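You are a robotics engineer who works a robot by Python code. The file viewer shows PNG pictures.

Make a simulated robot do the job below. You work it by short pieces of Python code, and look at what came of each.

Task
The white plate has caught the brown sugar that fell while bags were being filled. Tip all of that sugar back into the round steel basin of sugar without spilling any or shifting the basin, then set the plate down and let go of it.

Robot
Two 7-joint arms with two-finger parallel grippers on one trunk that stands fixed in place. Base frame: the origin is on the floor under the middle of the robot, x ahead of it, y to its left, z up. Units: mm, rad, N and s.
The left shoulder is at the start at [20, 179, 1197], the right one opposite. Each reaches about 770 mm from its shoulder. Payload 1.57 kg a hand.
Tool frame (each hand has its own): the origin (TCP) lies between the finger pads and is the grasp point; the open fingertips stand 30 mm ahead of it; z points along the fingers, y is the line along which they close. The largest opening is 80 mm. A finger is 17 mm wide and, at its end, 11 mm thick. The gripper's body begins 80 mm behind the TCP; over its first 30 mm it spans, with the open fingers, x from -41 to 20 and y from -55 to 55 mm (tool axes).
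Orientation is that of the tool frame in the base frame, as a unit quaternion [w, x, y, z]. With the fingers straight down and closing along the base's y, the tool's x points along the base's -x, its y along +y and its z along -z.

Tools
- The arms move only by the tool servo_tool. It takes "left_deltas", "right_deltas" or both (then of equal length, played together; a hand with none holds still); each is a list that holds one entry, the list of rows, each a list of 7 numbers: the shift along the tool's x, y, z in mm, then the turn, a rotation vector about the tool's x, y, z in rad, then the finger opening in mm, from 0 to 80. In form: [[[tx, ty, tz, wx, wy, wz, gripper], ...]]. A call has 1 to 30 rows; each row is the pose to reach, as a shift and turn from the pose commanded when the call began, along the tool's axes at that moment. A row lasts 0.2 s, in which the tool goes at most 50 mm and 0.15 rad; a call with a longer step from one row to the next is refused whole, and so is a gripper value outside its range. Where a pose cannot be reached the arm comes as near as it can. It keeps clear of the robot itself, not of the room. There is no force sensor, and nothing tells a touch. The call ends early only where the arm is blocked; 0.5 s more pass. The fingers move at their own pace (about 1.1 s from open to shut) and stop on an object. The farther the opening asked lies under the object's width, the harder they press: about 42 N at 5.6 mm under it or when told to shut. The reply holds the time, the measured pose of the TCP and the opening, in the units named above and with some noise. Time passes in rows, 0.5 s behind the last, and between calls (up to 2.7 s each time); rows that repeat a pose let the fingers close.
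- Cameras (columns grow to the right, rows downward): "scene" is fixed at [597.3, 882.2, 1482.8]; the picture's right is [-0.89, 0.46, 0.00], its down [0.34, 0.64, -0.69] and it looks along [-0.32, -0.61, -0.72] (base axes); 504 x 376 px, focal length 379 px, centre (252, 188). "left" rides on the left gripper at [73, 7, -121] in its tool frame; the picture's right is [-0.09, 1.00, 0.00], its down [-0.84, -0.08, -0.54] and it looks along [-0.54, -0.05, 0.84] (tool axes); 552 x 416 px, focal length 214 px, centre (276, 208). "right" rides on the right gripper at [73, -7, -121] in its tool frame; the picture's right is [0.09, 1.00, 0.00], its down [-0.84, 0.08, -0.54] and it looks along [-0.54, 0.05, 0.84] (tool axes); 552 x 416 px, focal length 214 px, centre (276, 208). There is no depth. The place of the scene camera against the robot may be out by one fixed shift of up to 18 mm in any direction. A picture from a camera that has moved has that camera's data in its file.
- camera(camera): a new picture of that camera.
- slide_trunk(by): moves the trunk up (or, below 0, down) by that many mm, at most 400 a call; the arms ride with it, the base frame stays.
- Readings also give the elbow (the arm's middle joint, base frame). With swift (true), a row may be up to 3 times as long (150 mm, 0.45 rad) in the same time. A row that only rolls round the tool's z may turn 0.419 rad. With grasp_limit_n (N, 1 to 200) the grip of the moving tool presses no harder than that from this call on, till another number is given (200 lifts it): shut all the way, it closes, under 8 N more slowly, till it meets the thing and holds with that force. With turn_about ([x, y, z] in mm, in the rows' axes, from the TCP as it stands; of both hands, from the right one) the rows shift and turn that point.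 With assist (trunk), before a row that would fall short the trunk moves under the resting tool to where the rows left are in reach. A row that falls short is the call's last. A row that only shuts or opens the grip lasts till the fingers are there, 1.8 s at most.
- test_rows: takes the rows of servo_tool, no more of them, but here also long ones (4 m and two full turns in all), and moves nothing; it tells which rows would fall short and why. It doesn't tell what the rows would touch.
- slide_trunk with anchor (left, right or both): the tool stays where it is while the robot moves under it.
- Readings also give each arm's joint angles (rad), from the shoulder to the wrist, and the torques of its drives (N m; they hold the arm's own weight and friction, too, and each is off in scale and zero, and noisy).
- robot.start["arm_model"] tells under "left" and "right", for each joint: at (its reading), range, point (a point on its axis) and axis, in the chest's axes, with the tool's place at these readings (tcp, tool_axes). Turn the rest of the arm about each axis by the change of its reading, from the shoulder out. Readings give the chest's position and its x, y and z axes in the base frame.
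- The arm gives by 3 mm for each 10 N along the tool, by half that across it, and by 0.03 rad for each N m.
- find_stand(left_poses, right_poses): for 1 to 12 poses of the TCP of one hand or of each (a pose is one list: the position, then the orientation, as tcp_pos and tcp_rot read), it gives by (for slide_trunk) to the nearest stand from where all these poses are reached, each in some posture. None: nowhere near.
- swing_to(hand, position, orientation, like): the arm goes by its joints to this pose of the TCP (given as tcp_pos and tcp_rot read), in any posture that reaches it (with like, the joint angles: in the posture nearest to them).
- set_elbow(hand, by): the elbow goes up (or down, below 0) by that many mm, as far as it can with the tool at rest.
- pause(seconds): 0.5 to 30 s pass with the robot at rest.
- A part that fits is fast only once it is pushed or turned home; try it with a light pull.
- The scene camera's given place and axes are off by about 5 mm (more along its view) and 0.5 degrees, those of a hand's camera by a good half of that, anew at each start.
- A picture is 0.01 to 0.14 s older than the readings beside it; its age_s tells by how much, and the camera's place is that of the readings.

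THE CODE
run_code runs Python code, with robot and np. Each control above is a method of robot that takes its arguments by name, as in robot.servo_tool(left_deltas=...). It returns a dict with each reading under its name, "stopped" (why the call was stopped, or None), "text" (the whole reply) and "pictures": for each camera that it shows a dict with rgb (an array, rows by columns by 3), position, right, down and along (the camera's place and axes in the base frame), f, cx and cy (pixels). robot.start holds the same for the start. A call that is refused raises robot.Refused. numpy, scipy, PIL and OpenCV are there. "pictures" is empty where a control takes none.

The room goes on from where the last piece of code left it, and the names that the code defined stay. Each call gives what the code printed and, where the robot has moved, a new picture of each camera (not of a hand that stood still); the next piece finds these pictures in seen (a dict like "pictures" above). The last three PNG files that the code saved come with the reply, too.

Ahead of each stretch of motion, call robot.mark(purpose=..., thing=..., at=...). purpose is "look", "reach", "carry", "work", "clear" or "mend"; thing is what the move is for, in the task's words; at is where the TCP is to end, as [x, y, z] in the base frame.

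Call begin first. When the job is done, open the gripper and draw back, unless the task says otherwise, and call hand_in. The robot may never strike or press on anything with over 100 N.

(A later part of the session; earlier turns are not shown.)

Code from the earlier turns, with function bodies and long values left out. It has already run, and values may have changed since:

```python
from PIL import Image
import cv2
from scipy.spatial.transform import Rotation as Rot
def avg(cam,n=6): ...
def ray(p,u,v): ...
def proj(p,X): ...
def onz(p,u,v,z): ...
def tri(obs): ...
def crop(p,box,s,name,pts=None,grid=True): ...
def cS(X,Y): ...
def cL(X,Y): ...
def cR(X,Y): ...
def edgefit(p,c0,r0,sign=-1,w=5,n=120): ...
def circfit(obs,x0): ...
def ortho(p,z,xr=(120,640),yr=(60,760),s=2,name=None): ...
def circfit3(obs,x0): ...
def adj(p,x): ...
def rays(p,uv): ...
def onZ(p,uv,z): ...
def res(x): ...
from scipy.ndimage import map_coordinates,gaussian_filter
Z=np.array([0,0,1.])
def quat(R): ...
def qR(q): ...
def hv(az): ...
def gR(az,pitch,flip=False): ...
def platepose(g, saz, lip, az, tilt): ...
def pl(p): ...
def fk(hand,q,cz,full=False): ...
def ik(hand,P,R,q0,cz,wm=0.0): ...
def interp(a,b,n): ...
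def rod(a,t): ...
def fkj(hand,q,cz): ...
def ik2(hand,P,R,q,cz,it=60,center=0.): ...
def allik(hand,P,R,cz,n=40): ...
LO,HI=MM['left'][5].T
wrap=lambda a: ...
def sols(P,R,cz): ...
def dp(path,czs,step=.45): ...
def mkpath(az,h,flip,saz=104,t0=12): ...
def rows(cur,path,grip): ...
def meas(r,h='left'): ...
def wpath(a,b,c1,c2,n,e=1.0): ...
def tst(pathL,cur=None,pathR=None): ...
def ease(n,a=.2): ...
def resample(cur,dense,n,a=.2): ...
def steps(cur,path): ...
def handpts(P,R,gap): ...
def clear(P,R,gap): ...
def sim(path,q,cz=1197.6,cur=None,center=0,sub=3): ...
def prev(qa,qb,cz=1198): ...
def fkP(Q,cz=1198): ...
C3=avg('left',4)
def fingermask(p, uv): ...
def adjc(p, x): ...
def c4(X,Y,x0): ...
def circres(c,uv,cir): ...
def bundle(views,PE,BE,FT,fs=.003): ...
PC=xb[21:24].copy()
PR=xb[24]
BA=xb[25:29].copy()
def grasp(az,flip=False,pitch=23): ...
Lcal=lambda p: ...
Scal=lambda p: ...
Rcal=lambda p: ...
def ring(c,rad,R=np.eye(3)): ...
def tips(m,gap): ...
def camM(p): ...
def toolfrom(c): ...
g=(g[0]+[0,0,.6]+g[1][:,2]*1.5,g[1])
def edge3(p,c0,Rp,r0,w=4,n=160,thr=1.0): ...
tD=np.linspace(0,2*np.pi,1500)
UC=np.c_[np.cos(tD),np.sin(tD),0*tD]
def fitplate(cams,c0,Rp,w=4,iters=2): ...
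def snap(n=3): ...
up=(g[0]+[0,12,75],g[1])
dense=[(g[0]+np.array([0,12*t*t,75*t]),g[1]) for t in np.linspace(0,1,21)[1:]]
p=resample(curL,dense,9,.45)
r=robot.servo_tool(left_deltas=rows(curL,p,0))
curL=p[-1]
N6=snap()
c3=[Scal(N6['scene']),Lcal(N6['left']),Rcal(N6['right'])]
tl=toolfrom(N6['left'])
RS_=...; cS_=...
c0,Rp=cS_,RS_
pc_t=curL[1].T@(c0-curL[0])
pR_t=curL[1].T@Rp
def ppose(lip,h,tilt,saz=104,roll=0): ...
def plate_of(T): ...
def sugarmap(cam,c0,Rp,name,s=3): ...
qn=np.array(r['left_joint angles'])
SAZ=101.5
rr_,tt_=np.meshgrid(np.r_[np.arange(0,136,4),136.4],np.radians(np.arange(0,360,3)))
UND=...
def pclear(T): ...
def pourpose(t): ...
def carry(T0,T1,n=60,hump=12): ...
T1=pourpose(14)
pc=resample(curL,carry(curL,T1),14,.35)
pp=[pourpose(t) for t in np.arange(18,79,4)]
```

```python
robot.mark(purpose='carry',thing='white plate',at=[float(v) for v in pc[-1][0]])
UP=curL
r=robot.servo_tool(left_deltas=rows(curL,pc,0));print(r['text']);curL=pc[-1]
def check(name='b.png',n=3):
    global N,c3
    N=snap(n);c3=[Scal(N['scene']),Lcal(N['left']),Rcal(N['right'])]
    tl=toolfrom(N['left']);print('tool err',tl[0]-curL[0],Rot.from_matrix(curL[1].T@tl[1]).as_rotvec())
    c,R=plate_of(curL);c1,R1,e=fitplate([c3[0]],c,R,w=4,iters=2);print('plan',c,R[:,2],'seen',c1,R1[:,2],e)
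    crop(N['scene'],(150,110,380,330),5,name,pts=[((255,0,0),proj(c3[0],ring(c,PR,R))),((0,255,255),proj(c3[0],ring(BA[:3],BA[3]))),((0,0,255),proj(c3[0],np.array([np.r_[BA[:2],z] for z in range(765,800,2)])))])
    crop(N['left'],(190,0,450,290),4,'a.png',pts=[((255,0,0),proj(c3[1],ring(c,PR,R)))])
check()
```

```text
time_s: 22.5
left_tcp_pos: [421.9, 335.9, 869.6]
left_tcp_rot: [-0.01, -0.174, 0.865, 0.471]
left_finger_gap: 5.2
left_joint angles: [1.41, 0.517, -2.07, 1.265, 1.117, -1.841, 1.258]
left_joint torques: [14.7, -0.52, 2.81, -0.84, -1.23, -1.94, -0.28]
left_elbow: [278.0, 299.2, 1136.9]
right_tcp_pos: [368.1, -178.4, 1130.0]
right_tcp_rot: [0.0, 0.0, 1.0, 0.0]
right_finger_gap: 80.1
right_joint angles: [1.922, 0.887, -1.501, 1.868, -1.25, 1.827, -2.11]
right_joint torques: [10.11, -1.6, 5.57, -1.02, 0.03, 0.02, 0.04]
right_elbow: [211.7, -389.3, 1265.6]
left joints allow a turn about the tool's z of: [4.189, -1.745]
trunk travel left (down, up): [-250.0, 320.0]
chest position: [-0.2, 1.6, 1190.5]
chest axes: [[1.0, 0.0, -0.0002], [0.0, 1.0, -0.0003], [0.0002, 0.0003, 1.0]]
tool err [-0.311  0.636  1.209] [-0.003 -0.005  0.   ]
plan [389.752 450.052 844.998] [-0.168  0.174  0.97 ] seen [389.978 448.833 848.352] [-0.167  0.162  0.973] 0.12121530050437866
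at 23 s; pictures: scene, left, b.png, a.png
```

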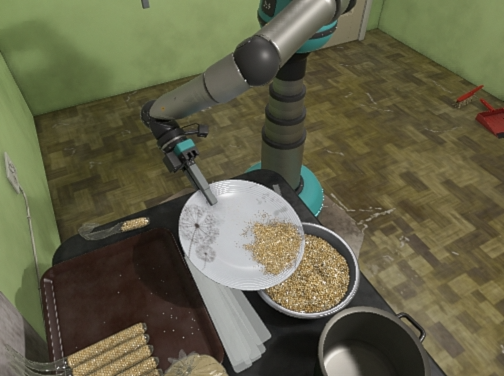

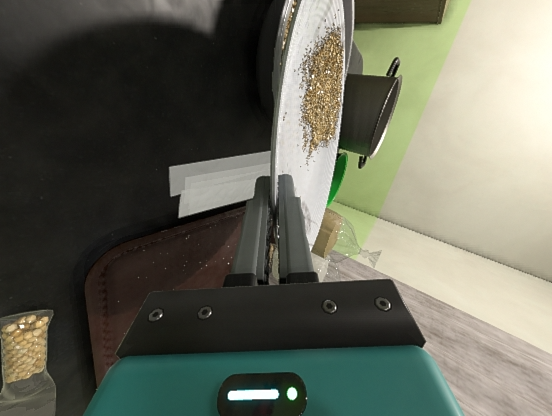

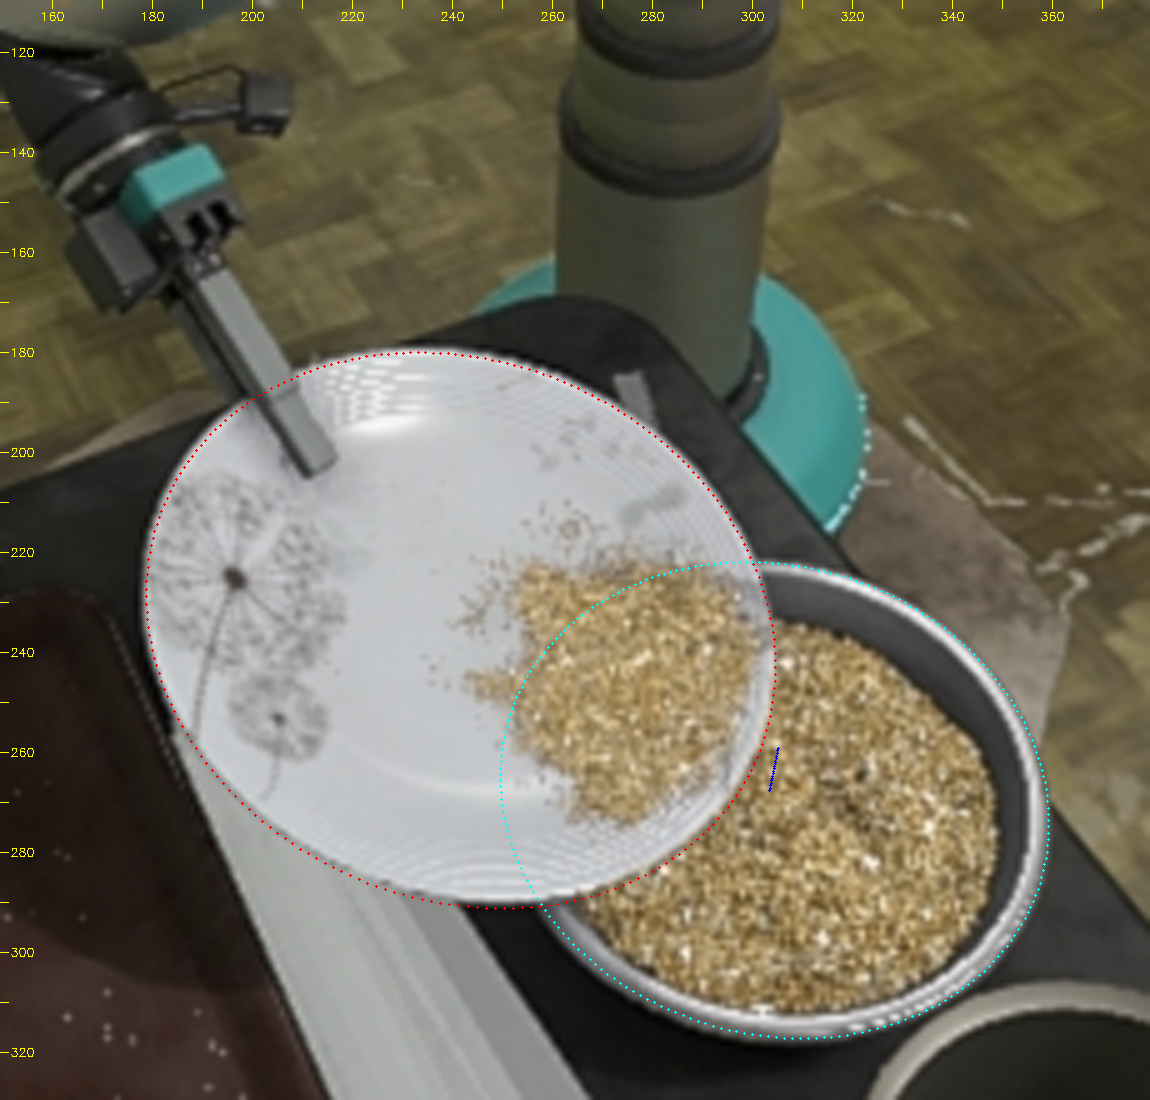

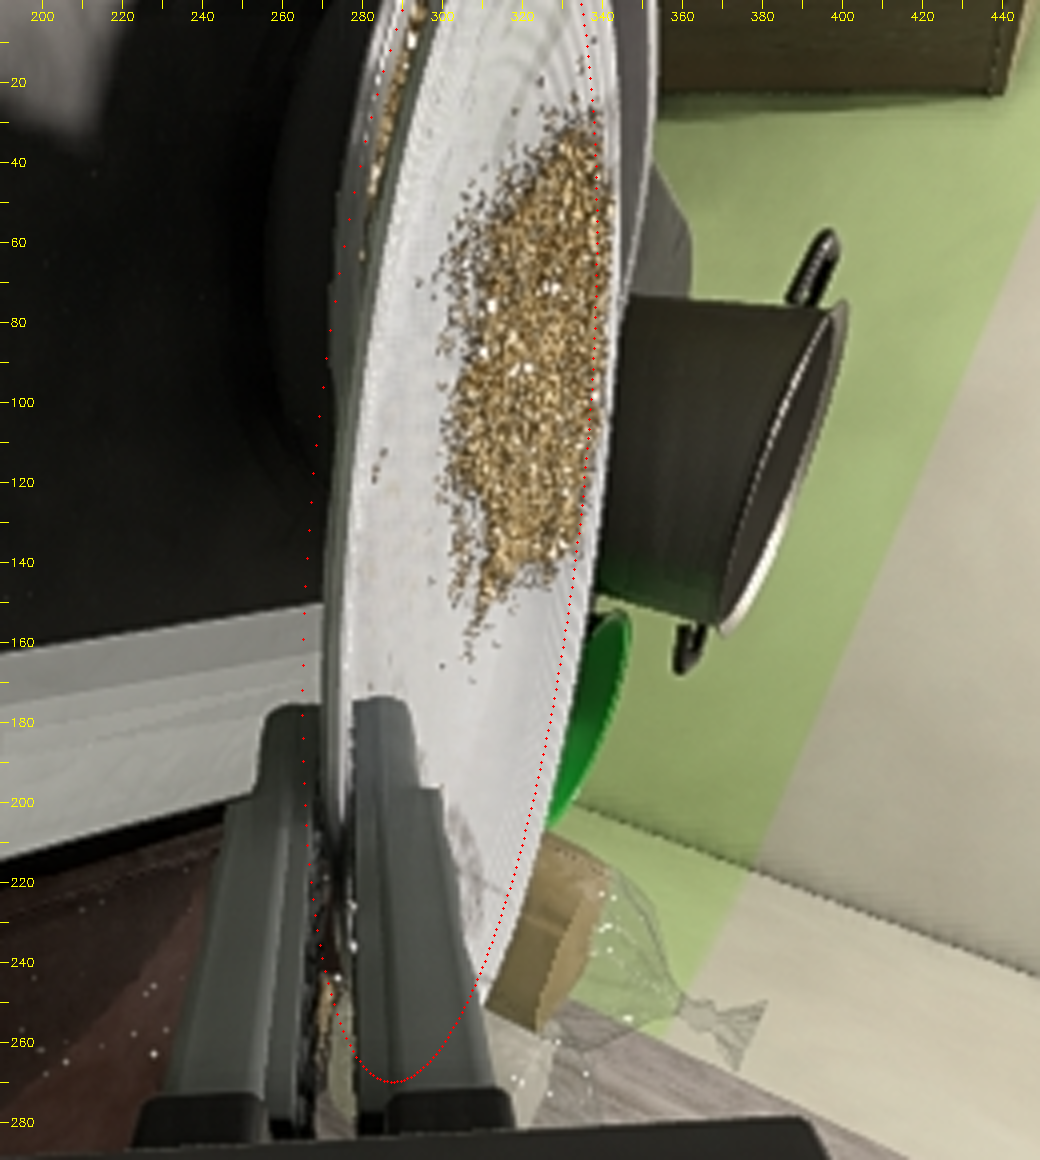

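```python
def pourpose(t):
    h=np.interp(t,[14,42,90],[134,148,152]);z=np.interp(t,[14,25,40,60,90],[812,798,789,787,787]);b=np.interp(t,[14,45,70],[6,10,12])
    return ppose(np.r_[BA[:2],z]-hv(h)*b,h,t,SAZ)
ts=14+32*ease(22,.2);p=[pourpose(t) for t in ts];print(steps(curL,p),tst(p),np.min([pclear(T_) for T_ in p],0))
robot.mark(purpose='work',thing='brown sugar on the white plate',at=[float(v) for v in p[-1][0]])
r=robot.servo_tool(left_deltas=rows(curL,p,0));print(r['text']);curL=p[-1]
check()
```

```text
(np.float64(7.2), 0.034) every row is in reach [ 27  19 787]
time_s: 27.4
left_tcp_pos: [418.1, 407.2, 963.3]
left_tcp_rot: [0.086, -0.369, 0.889, 0.259]
left_finger_gap: 5.1
left_joint angles: [1.646, 1.044, -1.841, 1.632, 1.161, -1.709, 1.382]
left_joint torques: [12.15, -2.16, 5.72, -0.22, -1.3, -0.84, -0.35]
left_elbow: [191.4, 415.9, 1195.6]
right_tcp_pos: [367.9, -178.3, 1130.1]
right_tcp_rot: [0.0, 0.0, 1.0, 0.0]
right_finger_gap: 80.1
right_joint angles: [1.922, 0.887, -1.499, 1.868, -1.25, 1.827, -2.11]
right_joint torques: [10.34, -1.57, 5.26, -1.25, 0.04, 0.04, 0.02]
right_elbow: [211.7, -389.3, 1265.6]
left joints allow a turn about the tool's z of: [4.363, -1.571]
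trunk travel left (down, up): [-244.0, 326.0]
chest position: [-0.4, 1.7, 1190.5]
chest axes: [[1.0, 0.0, -0.0001], [0.0, 1.0, -0.0004], [0.0001, 0.0004, 1.0]]
tool err [ 0.376  1.34  -0.336] [0.001 0.    0.004]
plan [382.871 494.536 886.516] [-0.612  0.378  0.695] seen [381.288 492.927 887.196] [-0.597  0.377  0.708] 0.11843726536070136
at 28 s; pictures: scene, left, b.png, a.png
```

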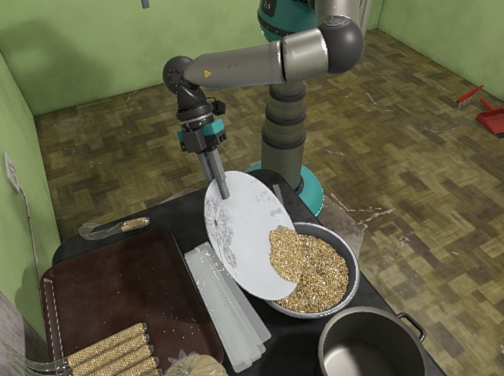

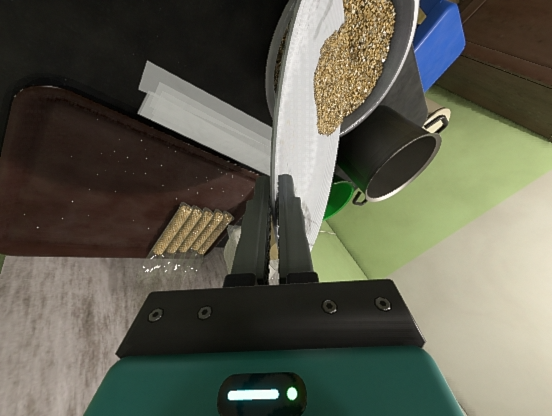

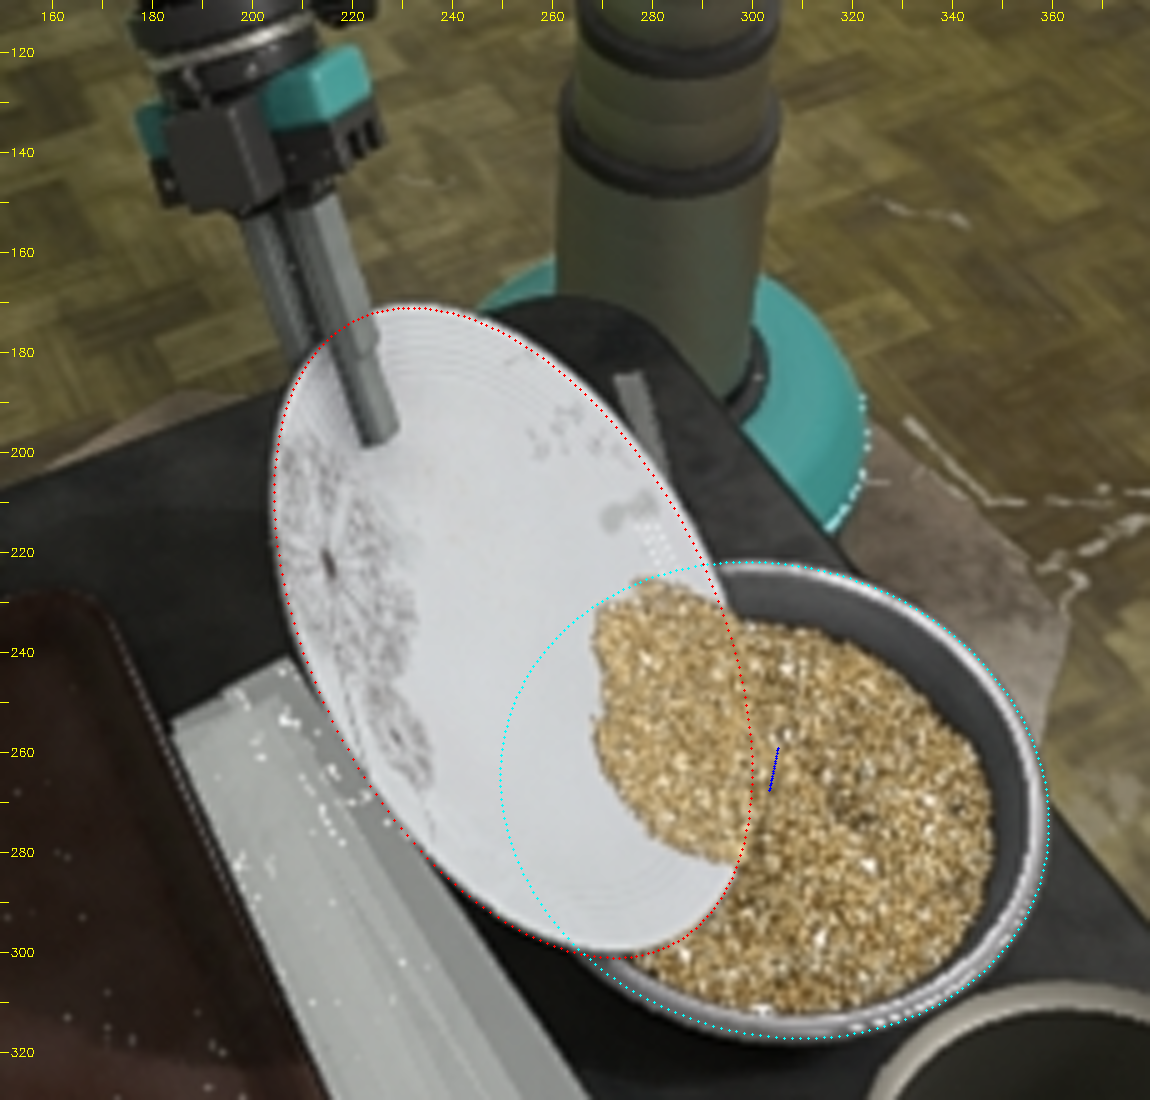

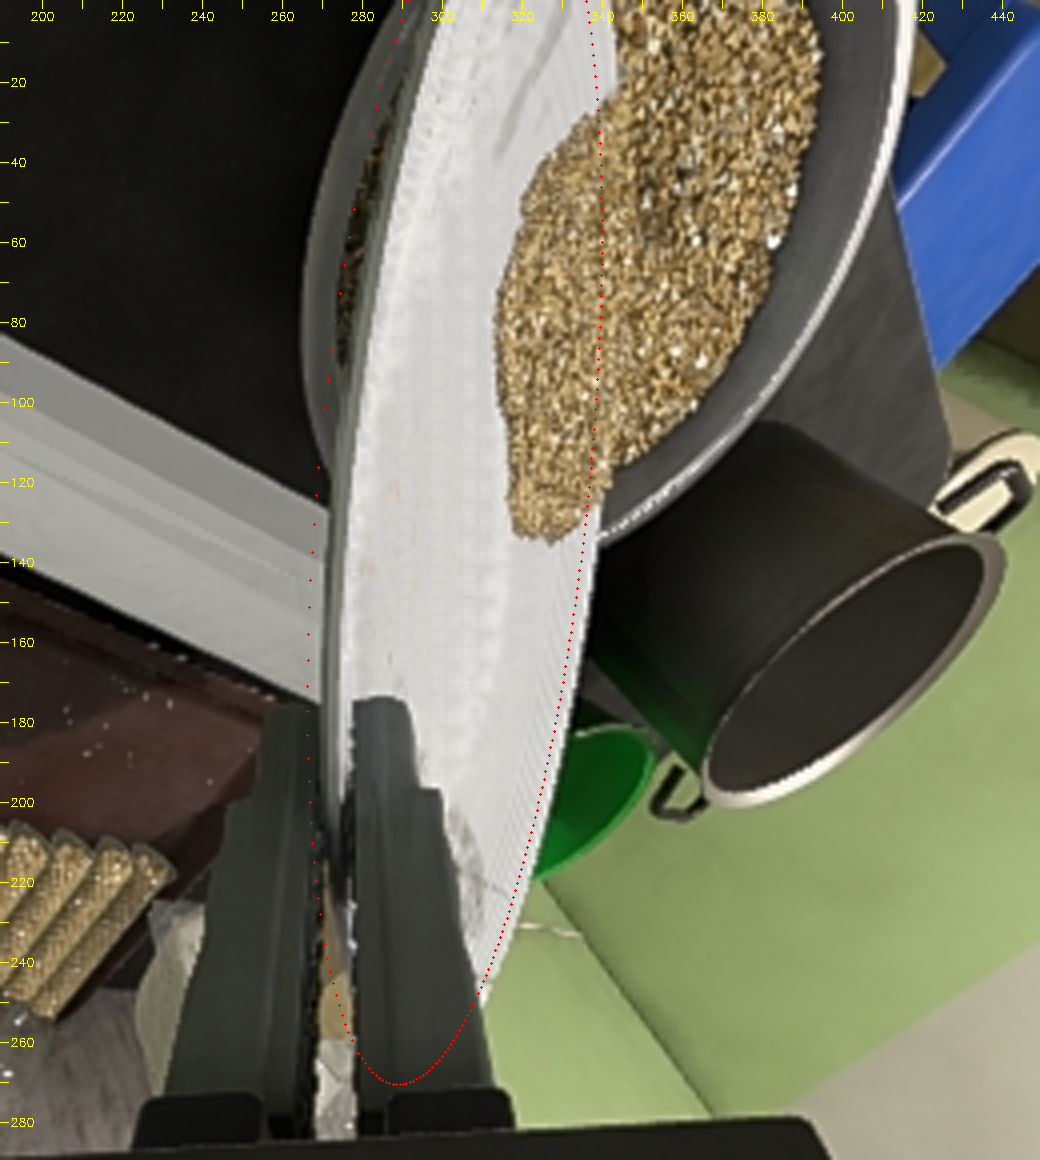

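```python
def pourpose(t):
    h=np.interp(t,[14,42,46,70,90],[134,148,148.33,153,156]);z=np.interp(t,[14,25,40,46,60,90],[812,798,789,788.4,790,792]);b=np.interp(t,[14,45,70],[6,10,12])
    return ppose(np.r_[BA[:2],z]-hv(h)*b,h,t,SAZ)
ts=46+22*ease(20,.15);p=[pourpose(t) for t in ts];print(steps(curL,p),tst(p),np.min([pclear(T_) for T_ in p],0))
robot.mark(purpose='work',thing='brown sugar on the white plate',at=[float(v) for v in p[-1][0]])
r=robot.servo_tool(left_deltas=rows(curL,p,0));print(r['text']);curL=p[-1]
check()
```

```text
(np.float64(5.3), 0.022) every row is in reach [ 35  19 787]
time_s: 32.9
left_tcp_pos: [361.7, 452.2, 1016.3]
left_tcp_rot: [0.188, -0.445, 0.868, 0.115]
left_finger_gap: 5.1
left_joint angles: [1.751, 1.529, -1.705, 1.993, 1.154, -1.569, 1.403]
left_joint torques: [7.57, -3.33, 6.91, 0.43, -1.2, 0.26, -0.37]
left_elbow: [59.6, 472.9, 1196.5]
right_tcp_pos: [368.1, -178.4, 1130.0]
right_tcp_rot: [0.0, 0.0, 1.0, 0.0]
right_finger_gap: 80.1
right_joint angles: [1.922, 0.887, -1.499, 1.868, -1.25, 1.827, -2.11]
right_joint torques: [10.15, -1.42, 5.53, -1.09, 0.0, 0.05, 0.04]
right_elbow: [211.7, -389.3, 1265.6]
left joints allow a turn about the tool's z of: [4.363, -1.571]
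trunk travel left (down, up): [-244.0, 326.0]
chest position: [-0.3, 1.6, 1190.5]
chest axes: [[1.0, 0.0, -0.0002], [0.0, 1.0, -0.0003], [0.0002, 0.0003, 1.0]]
tool err [-1.3    1.258 -0.828] [ 0.001 -0.002  0.002]
plan [349.529 520.617 916.999] [-0.823  0.427  0.375] seen [347.954 520.017 918.881] [-0.813  0.426  0.396] 0.11213898980152784
at 34 s; pictures: scene, left, b.png, a.png
```

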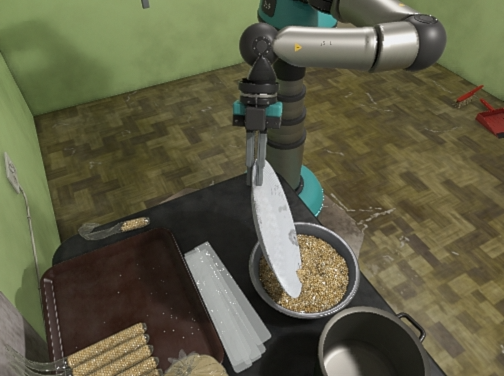

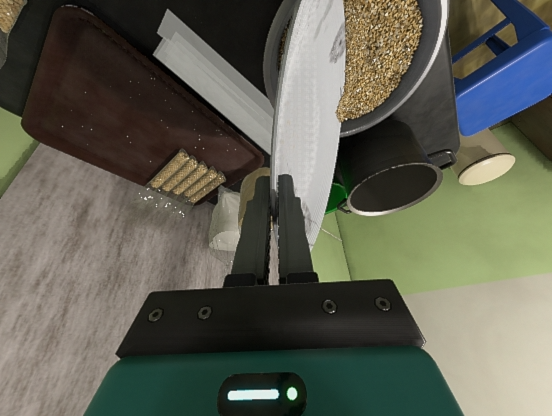

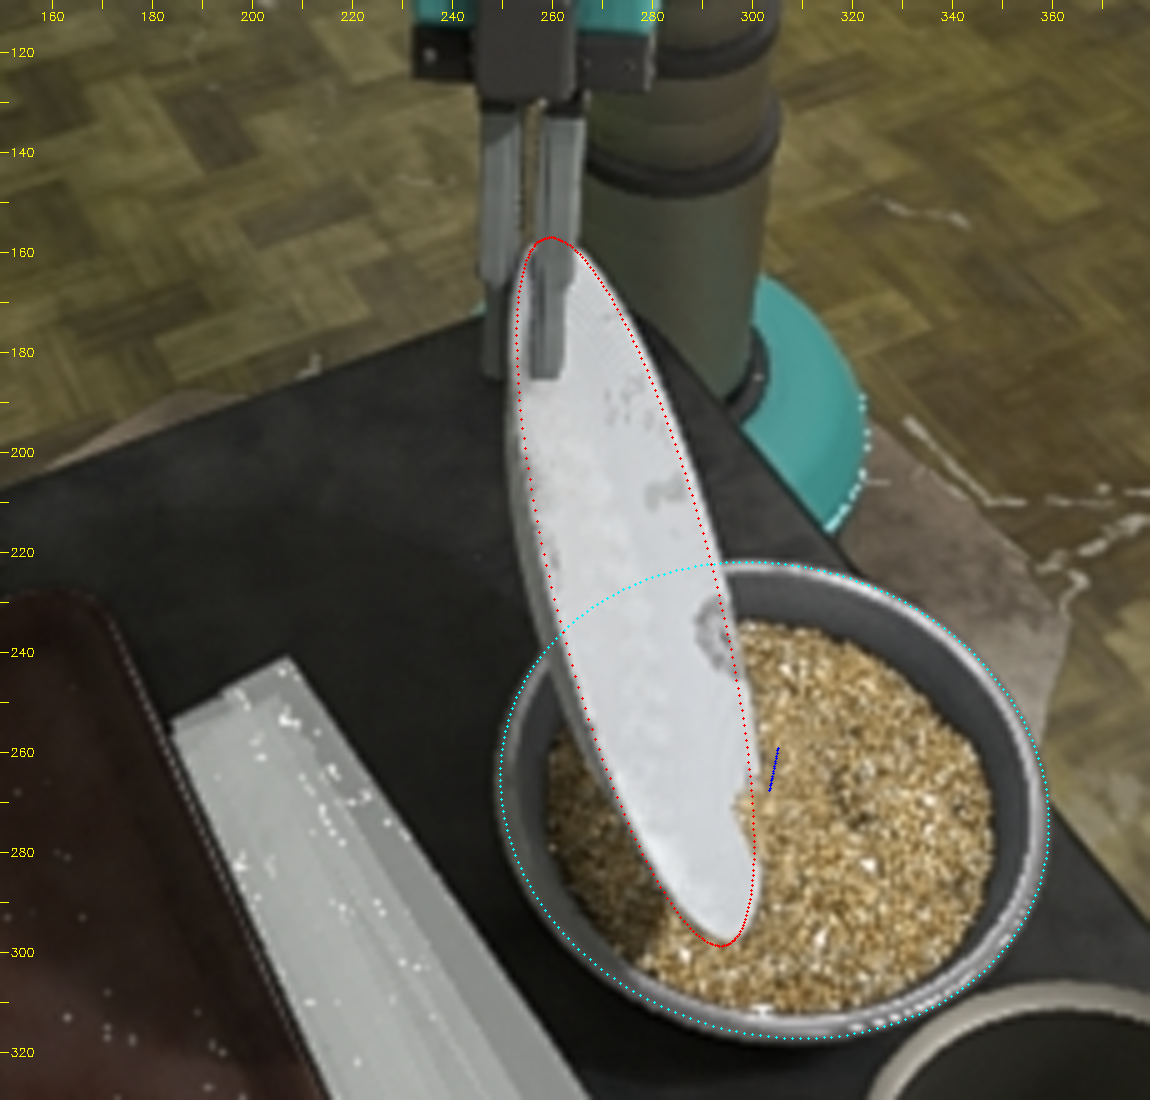

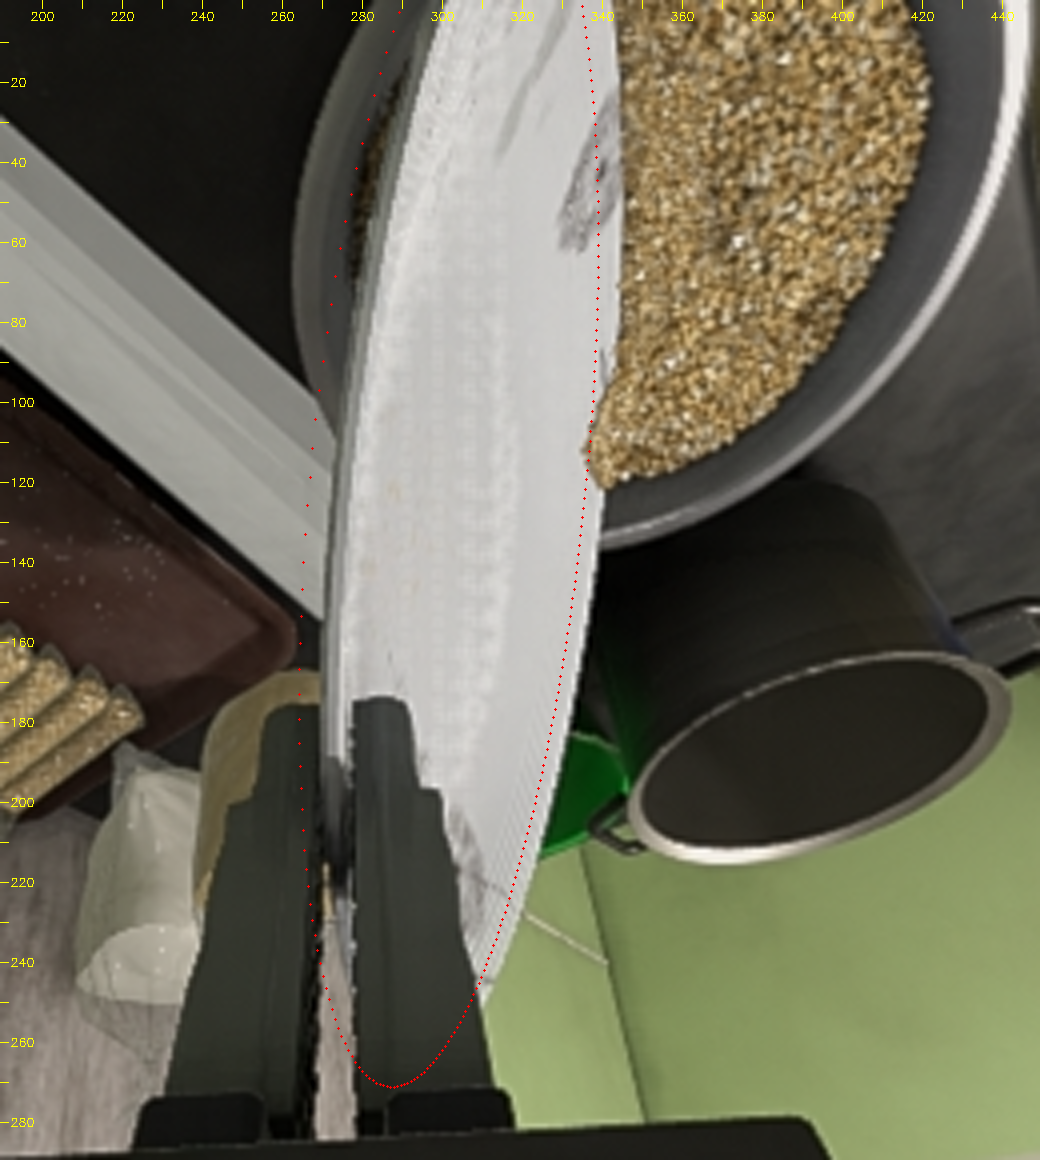

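```python
h68=np.interp(68,[46,70],[148.33,153]);z68=np.interp(68,[60,90],[790,792])
def pourpose(t):
    h=np.interp(t,[14,42,46,68,90],[134,148,148.33,h68,160]);z=np.interp(t,[14,25,40,46,60,68,83,90],[812,798,789,788.4,790,z68,799,800]);b=np.interp(t,[14,45,70],[6,10,12])
    return ppose(np.r_[BA[:2],z]-hv(h)*b,h,t,SAZ)
ts=68+15*ease(8,.25);p=[pourpose(t) for t in ts];print(steps(curL,p),tst(p),np.min([pclear(T_) for T_ in p],0))
qn=np.array(r['left_joint angles']);print([o[0].round(2) for o in sim(p,qn,cur=curL,cz=1190.5)][-1])
robot.mark(purpose='work',thing='brown sugar on the white plate',at=[float(v) for v in p[-1][0]])
r=robot.servo_tool(left_deltas=rows(curL,p,0));print(r['text']);curL=p[-1]
check()
```

```text
(np.float64(10.0), 0.044) every row is in reach [ 44  22 790]
[ 1.82  1.86 -1.65  2.15  1.19 -1.42  1.38]
time_s: 35.8
left_tcp_pos: [310.9, 481.8, 1041.0]
left_tcp_rot: [0.26, -0.502, 0.825, 0.021]
left_finger_gap: 5.1
left_joint angles: [1.833, 1.868, -1.648, 2.145, 1.189, -1.429, 1.368]
left_joint torques: [4.14, -4.63, 7.08, 0.67, -1.19, 1.02, -0.37]
left_elbow: [-35.0, 467.1, 1169.6]
right_tcp_pos: [368.0, -178.4, 1130.0]
right_tcp_rot: [0.0, 0.0, 1.0, 0.0]
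right_finger_gap: 80.1
right_joint angles: [1.927, 0.883, -1.497, 1.862, -1.246, 1.834, -2.112]
right_joint torques: [10.16, -1.47, 5.28, -1.23, 0.0, 0.05, 0.01]
right_elbow: [213.3, -384.2, 1261.5]
left joints allow a turn about the tool's z of: [4.363, -1.571]
trunk travel left (down, up): [-244.0, 326.0]
chest position: [1.5, 0.7, 1189.1]
chest axes: [[1.0, 0.0, -0.0002], [0.0, 1.0, -0.0004], [0.0002, 0.0004, 1.0]]
tool err [-0.691  0.869 -0.32 ] [-0.002 -0.     0.004]
plan [320.121 538.685 934.381] [-0.918  0.377  0.122] seen [341.374 565.817 970.043] [-0.92   0.371  0.123] 0.17757120800185128
at 36 s; pictures: scene, left, b.png, a.png
```

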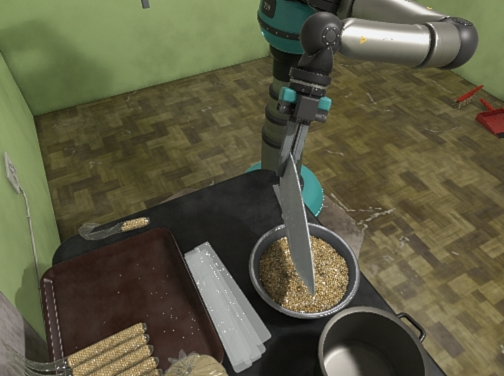

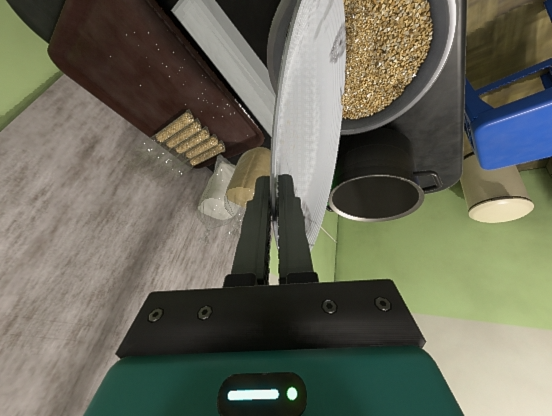

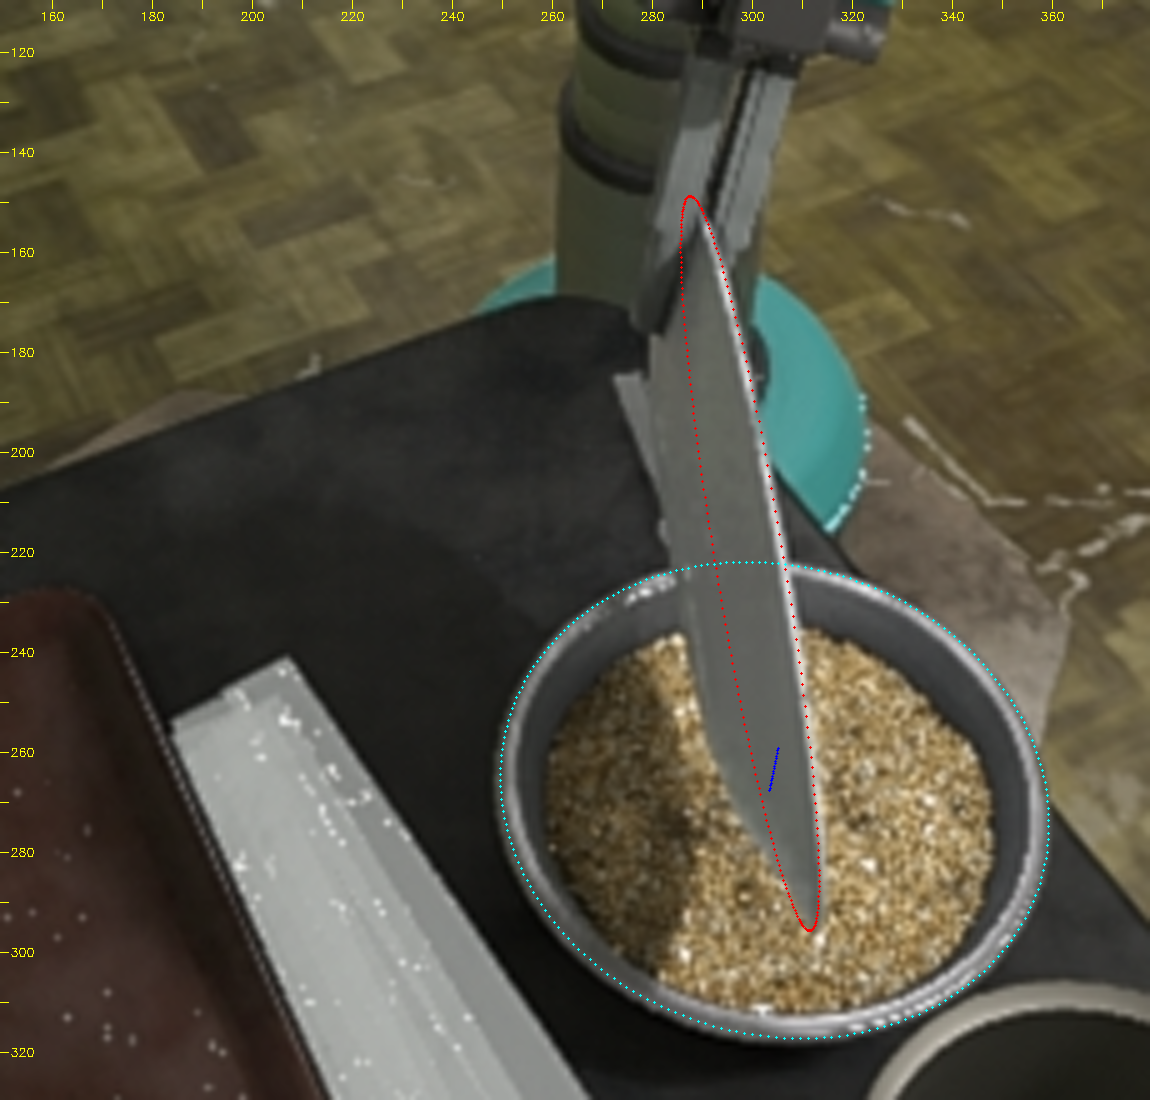

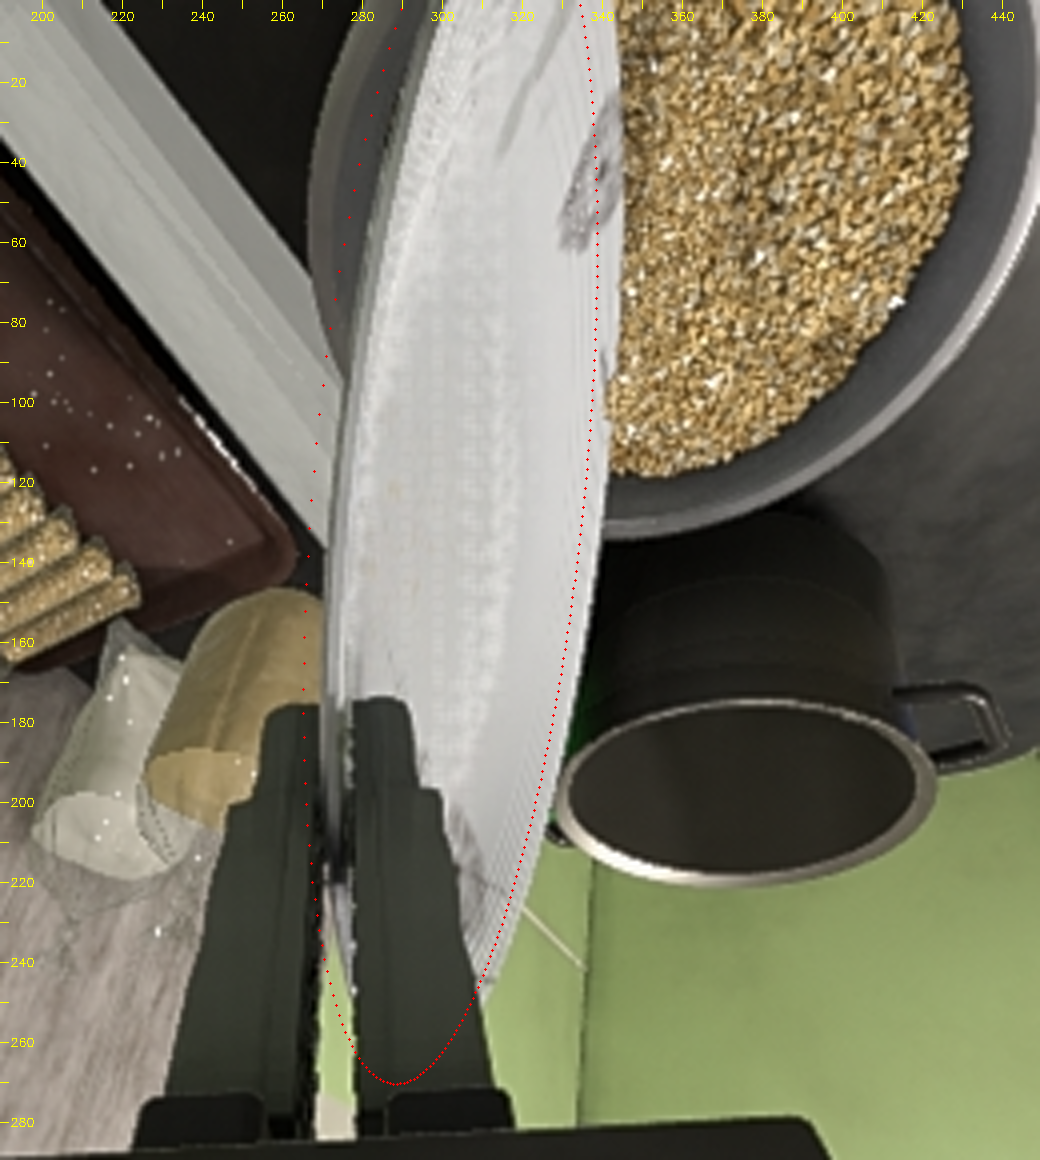

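```python
H=avg('left',8)
crop(H,(260,0,370,130),10,'a.png');crop(H,(260,90,370,260),8,'b.png');crop(C3,(95,150,200,240),11,'c.png')
```

```text
at 36 s; pictures: a.png, b.png, c.png
```

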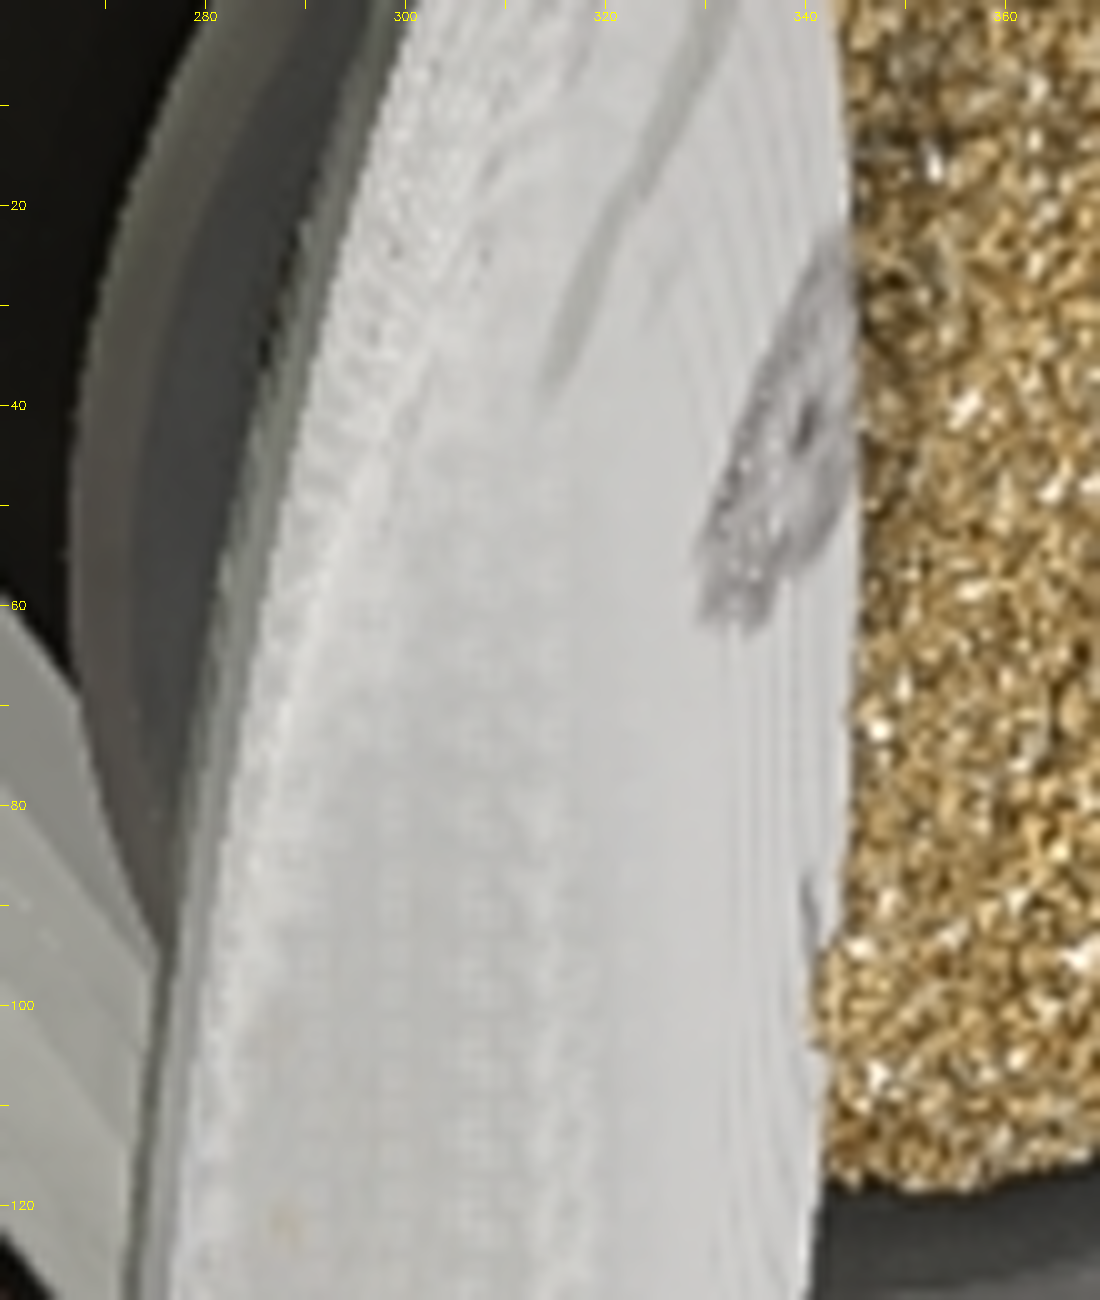

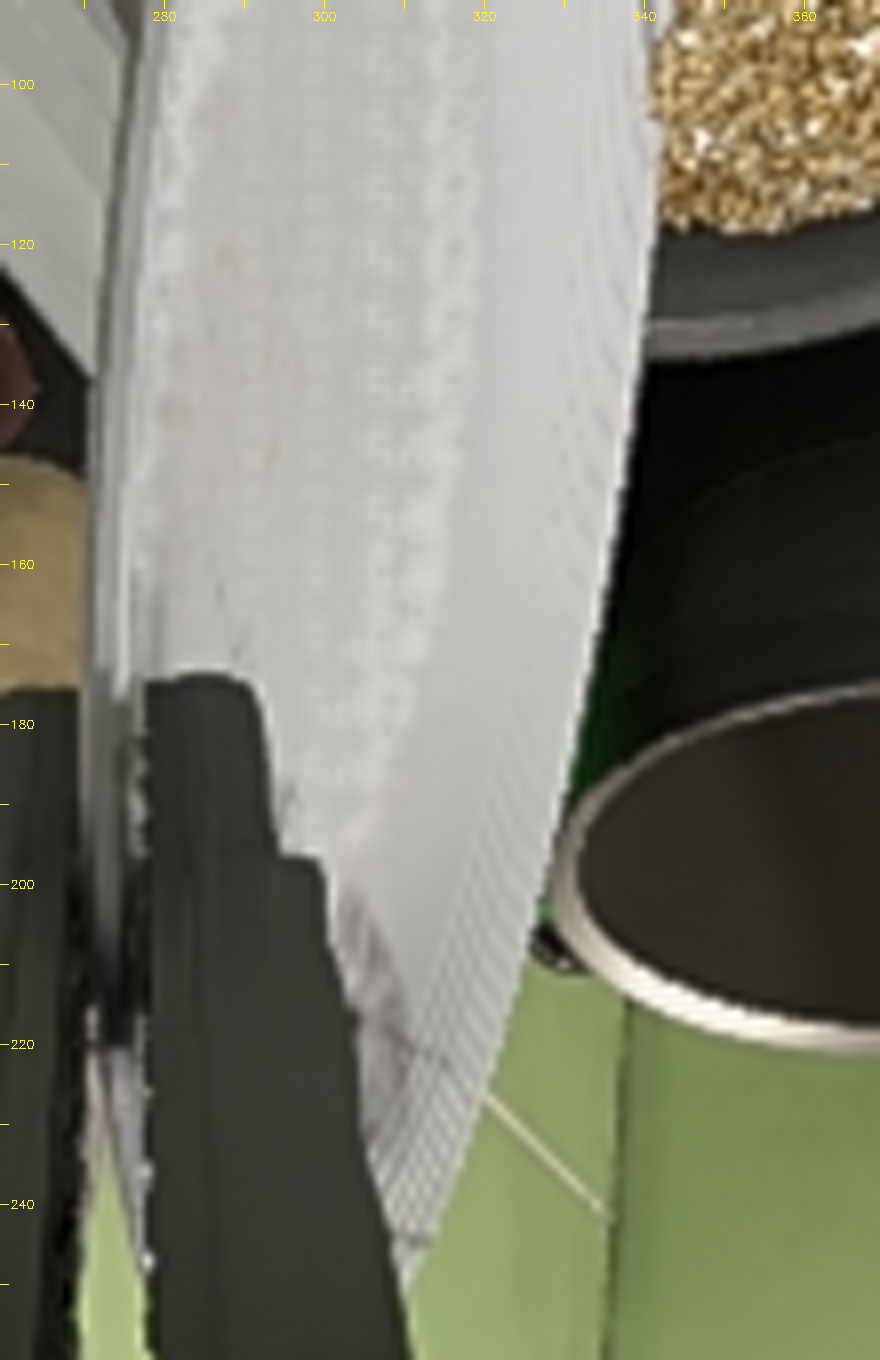

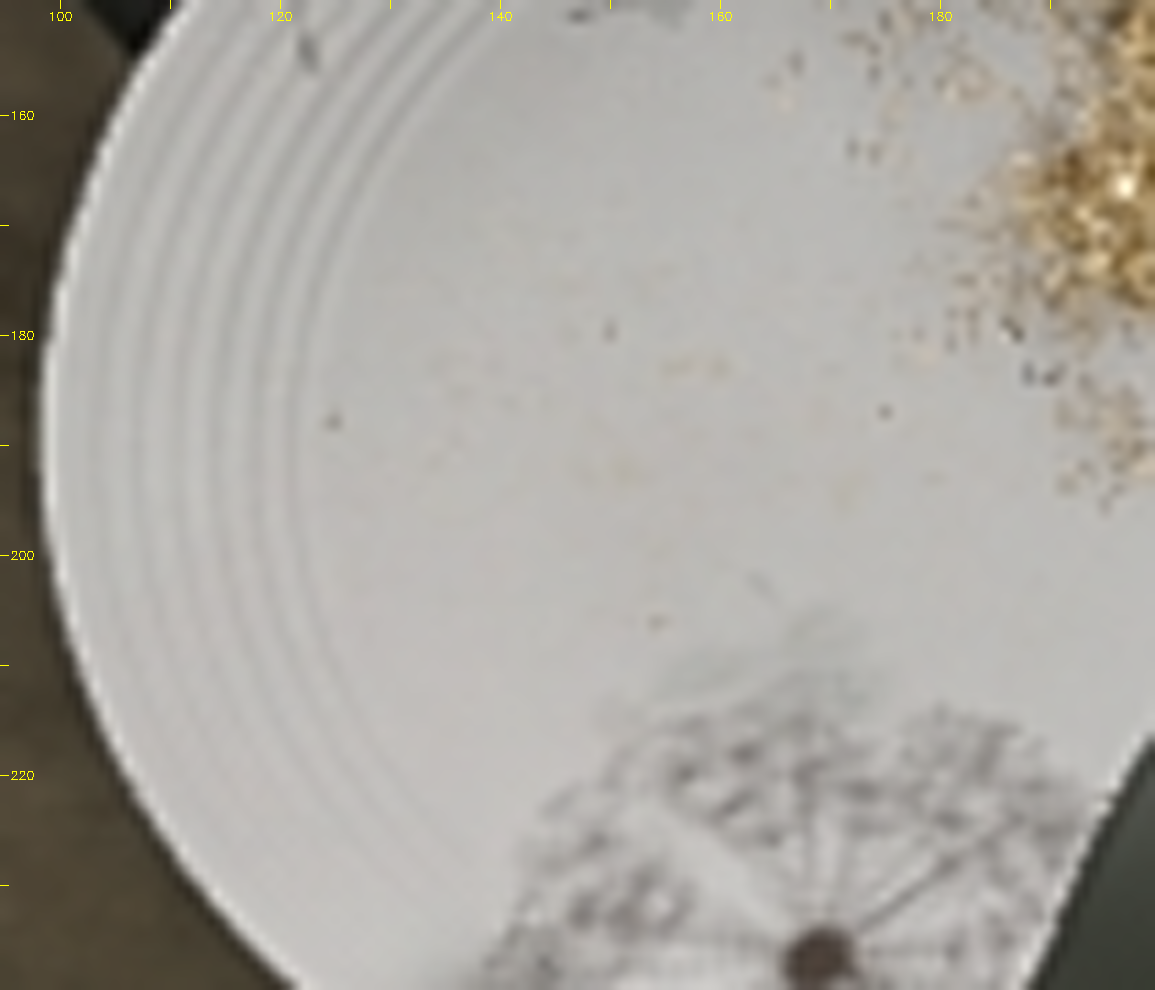

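```python
c,R=plate_of(curL);cam=Lcal(H)
c1,R1,e=fitplate([cam],c+R[:,2]*4,R,w=4);print(c1,R1[:,2],e)
X=c1+PR*UC@R1.T;uv=proj(cam,X);i=np.linalg.norm(uv-[343,99],axis=1).argmin();j=X[:,2].argmin();print('notch',X[i],np.degrees(tD[i]),'lowest',X[j],np.degrees(tD[j]),uv[j])
crop(N['scene'],(270,230,340,310),14,'a.png',pts=[((255,0,0),proj(c3[0],X[[i]])),((0,0,255),proj(c3[0],X[[j]]))])
hs=[Scal(N['scene']),cam]
GG=[cv2.cvtColor(c_['rgb'],cv2.COLOR_RGB2GRAY).astype(float) for c_ in hs];GG=[gaussian_filter(g_,.8)-gaussian_filter(g_,3) for g_ in GG]
for dx in (-15,-30,-45,-60):
  out=[]
  for dy in (-45,-20,5,30,55):
    ctr=BA[:2]+(-dx*hv(158)+dy*hv(68))[:2];U_,V_=np.meshgrid(np.arange(-12,13,1.),np.arange(-12,13,1.));zs=np.arange(745,805,1);sc=[]
    for z in zs:
        Xs=np.stack([ctr[0]+U_,ctr[1]+V_,z+0*U_],-1).reshape(-1,3)
        v=[map_coordinates(g_,proj(c_,Xs)[:,::-1].T,order=1) for g_,c_ in zip(GG,hs)];sc.append(np.nan_to_num(np.corrcoef(v)[0,1]))
    out.append((int(zs[np.argmax(sc)]),round(float(max(sc)),2)))
  print(dx,out)
```

```text
[315.907 543.015 935.962] [-0.916  0.375  0.142] 0.2820771953393967
notch [309.746 577.819 804.224] 88.85923949299533 lowest [297.922 550.181 800.946] 101.58772515010007 [344.783  77.388]
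-15 [(745, 0.12), (761, 0.16), (762, 0.28), (778, 0.08), (767, 0.25)]
-30 [(772, 0.2), (783, 0.23), (761, 0.27), (745, 0.14), (766, 0.43)]
-45 [(756, 0.22), (774, 0.2), (799, 0.22), (754, 0.25), (775, 0.34)]
-60 [(745, 0.12), (759, 0.2), (759, 0.14), (771, 0.3), (758, 0.32)]
at 36 s; pictures: a.png
```

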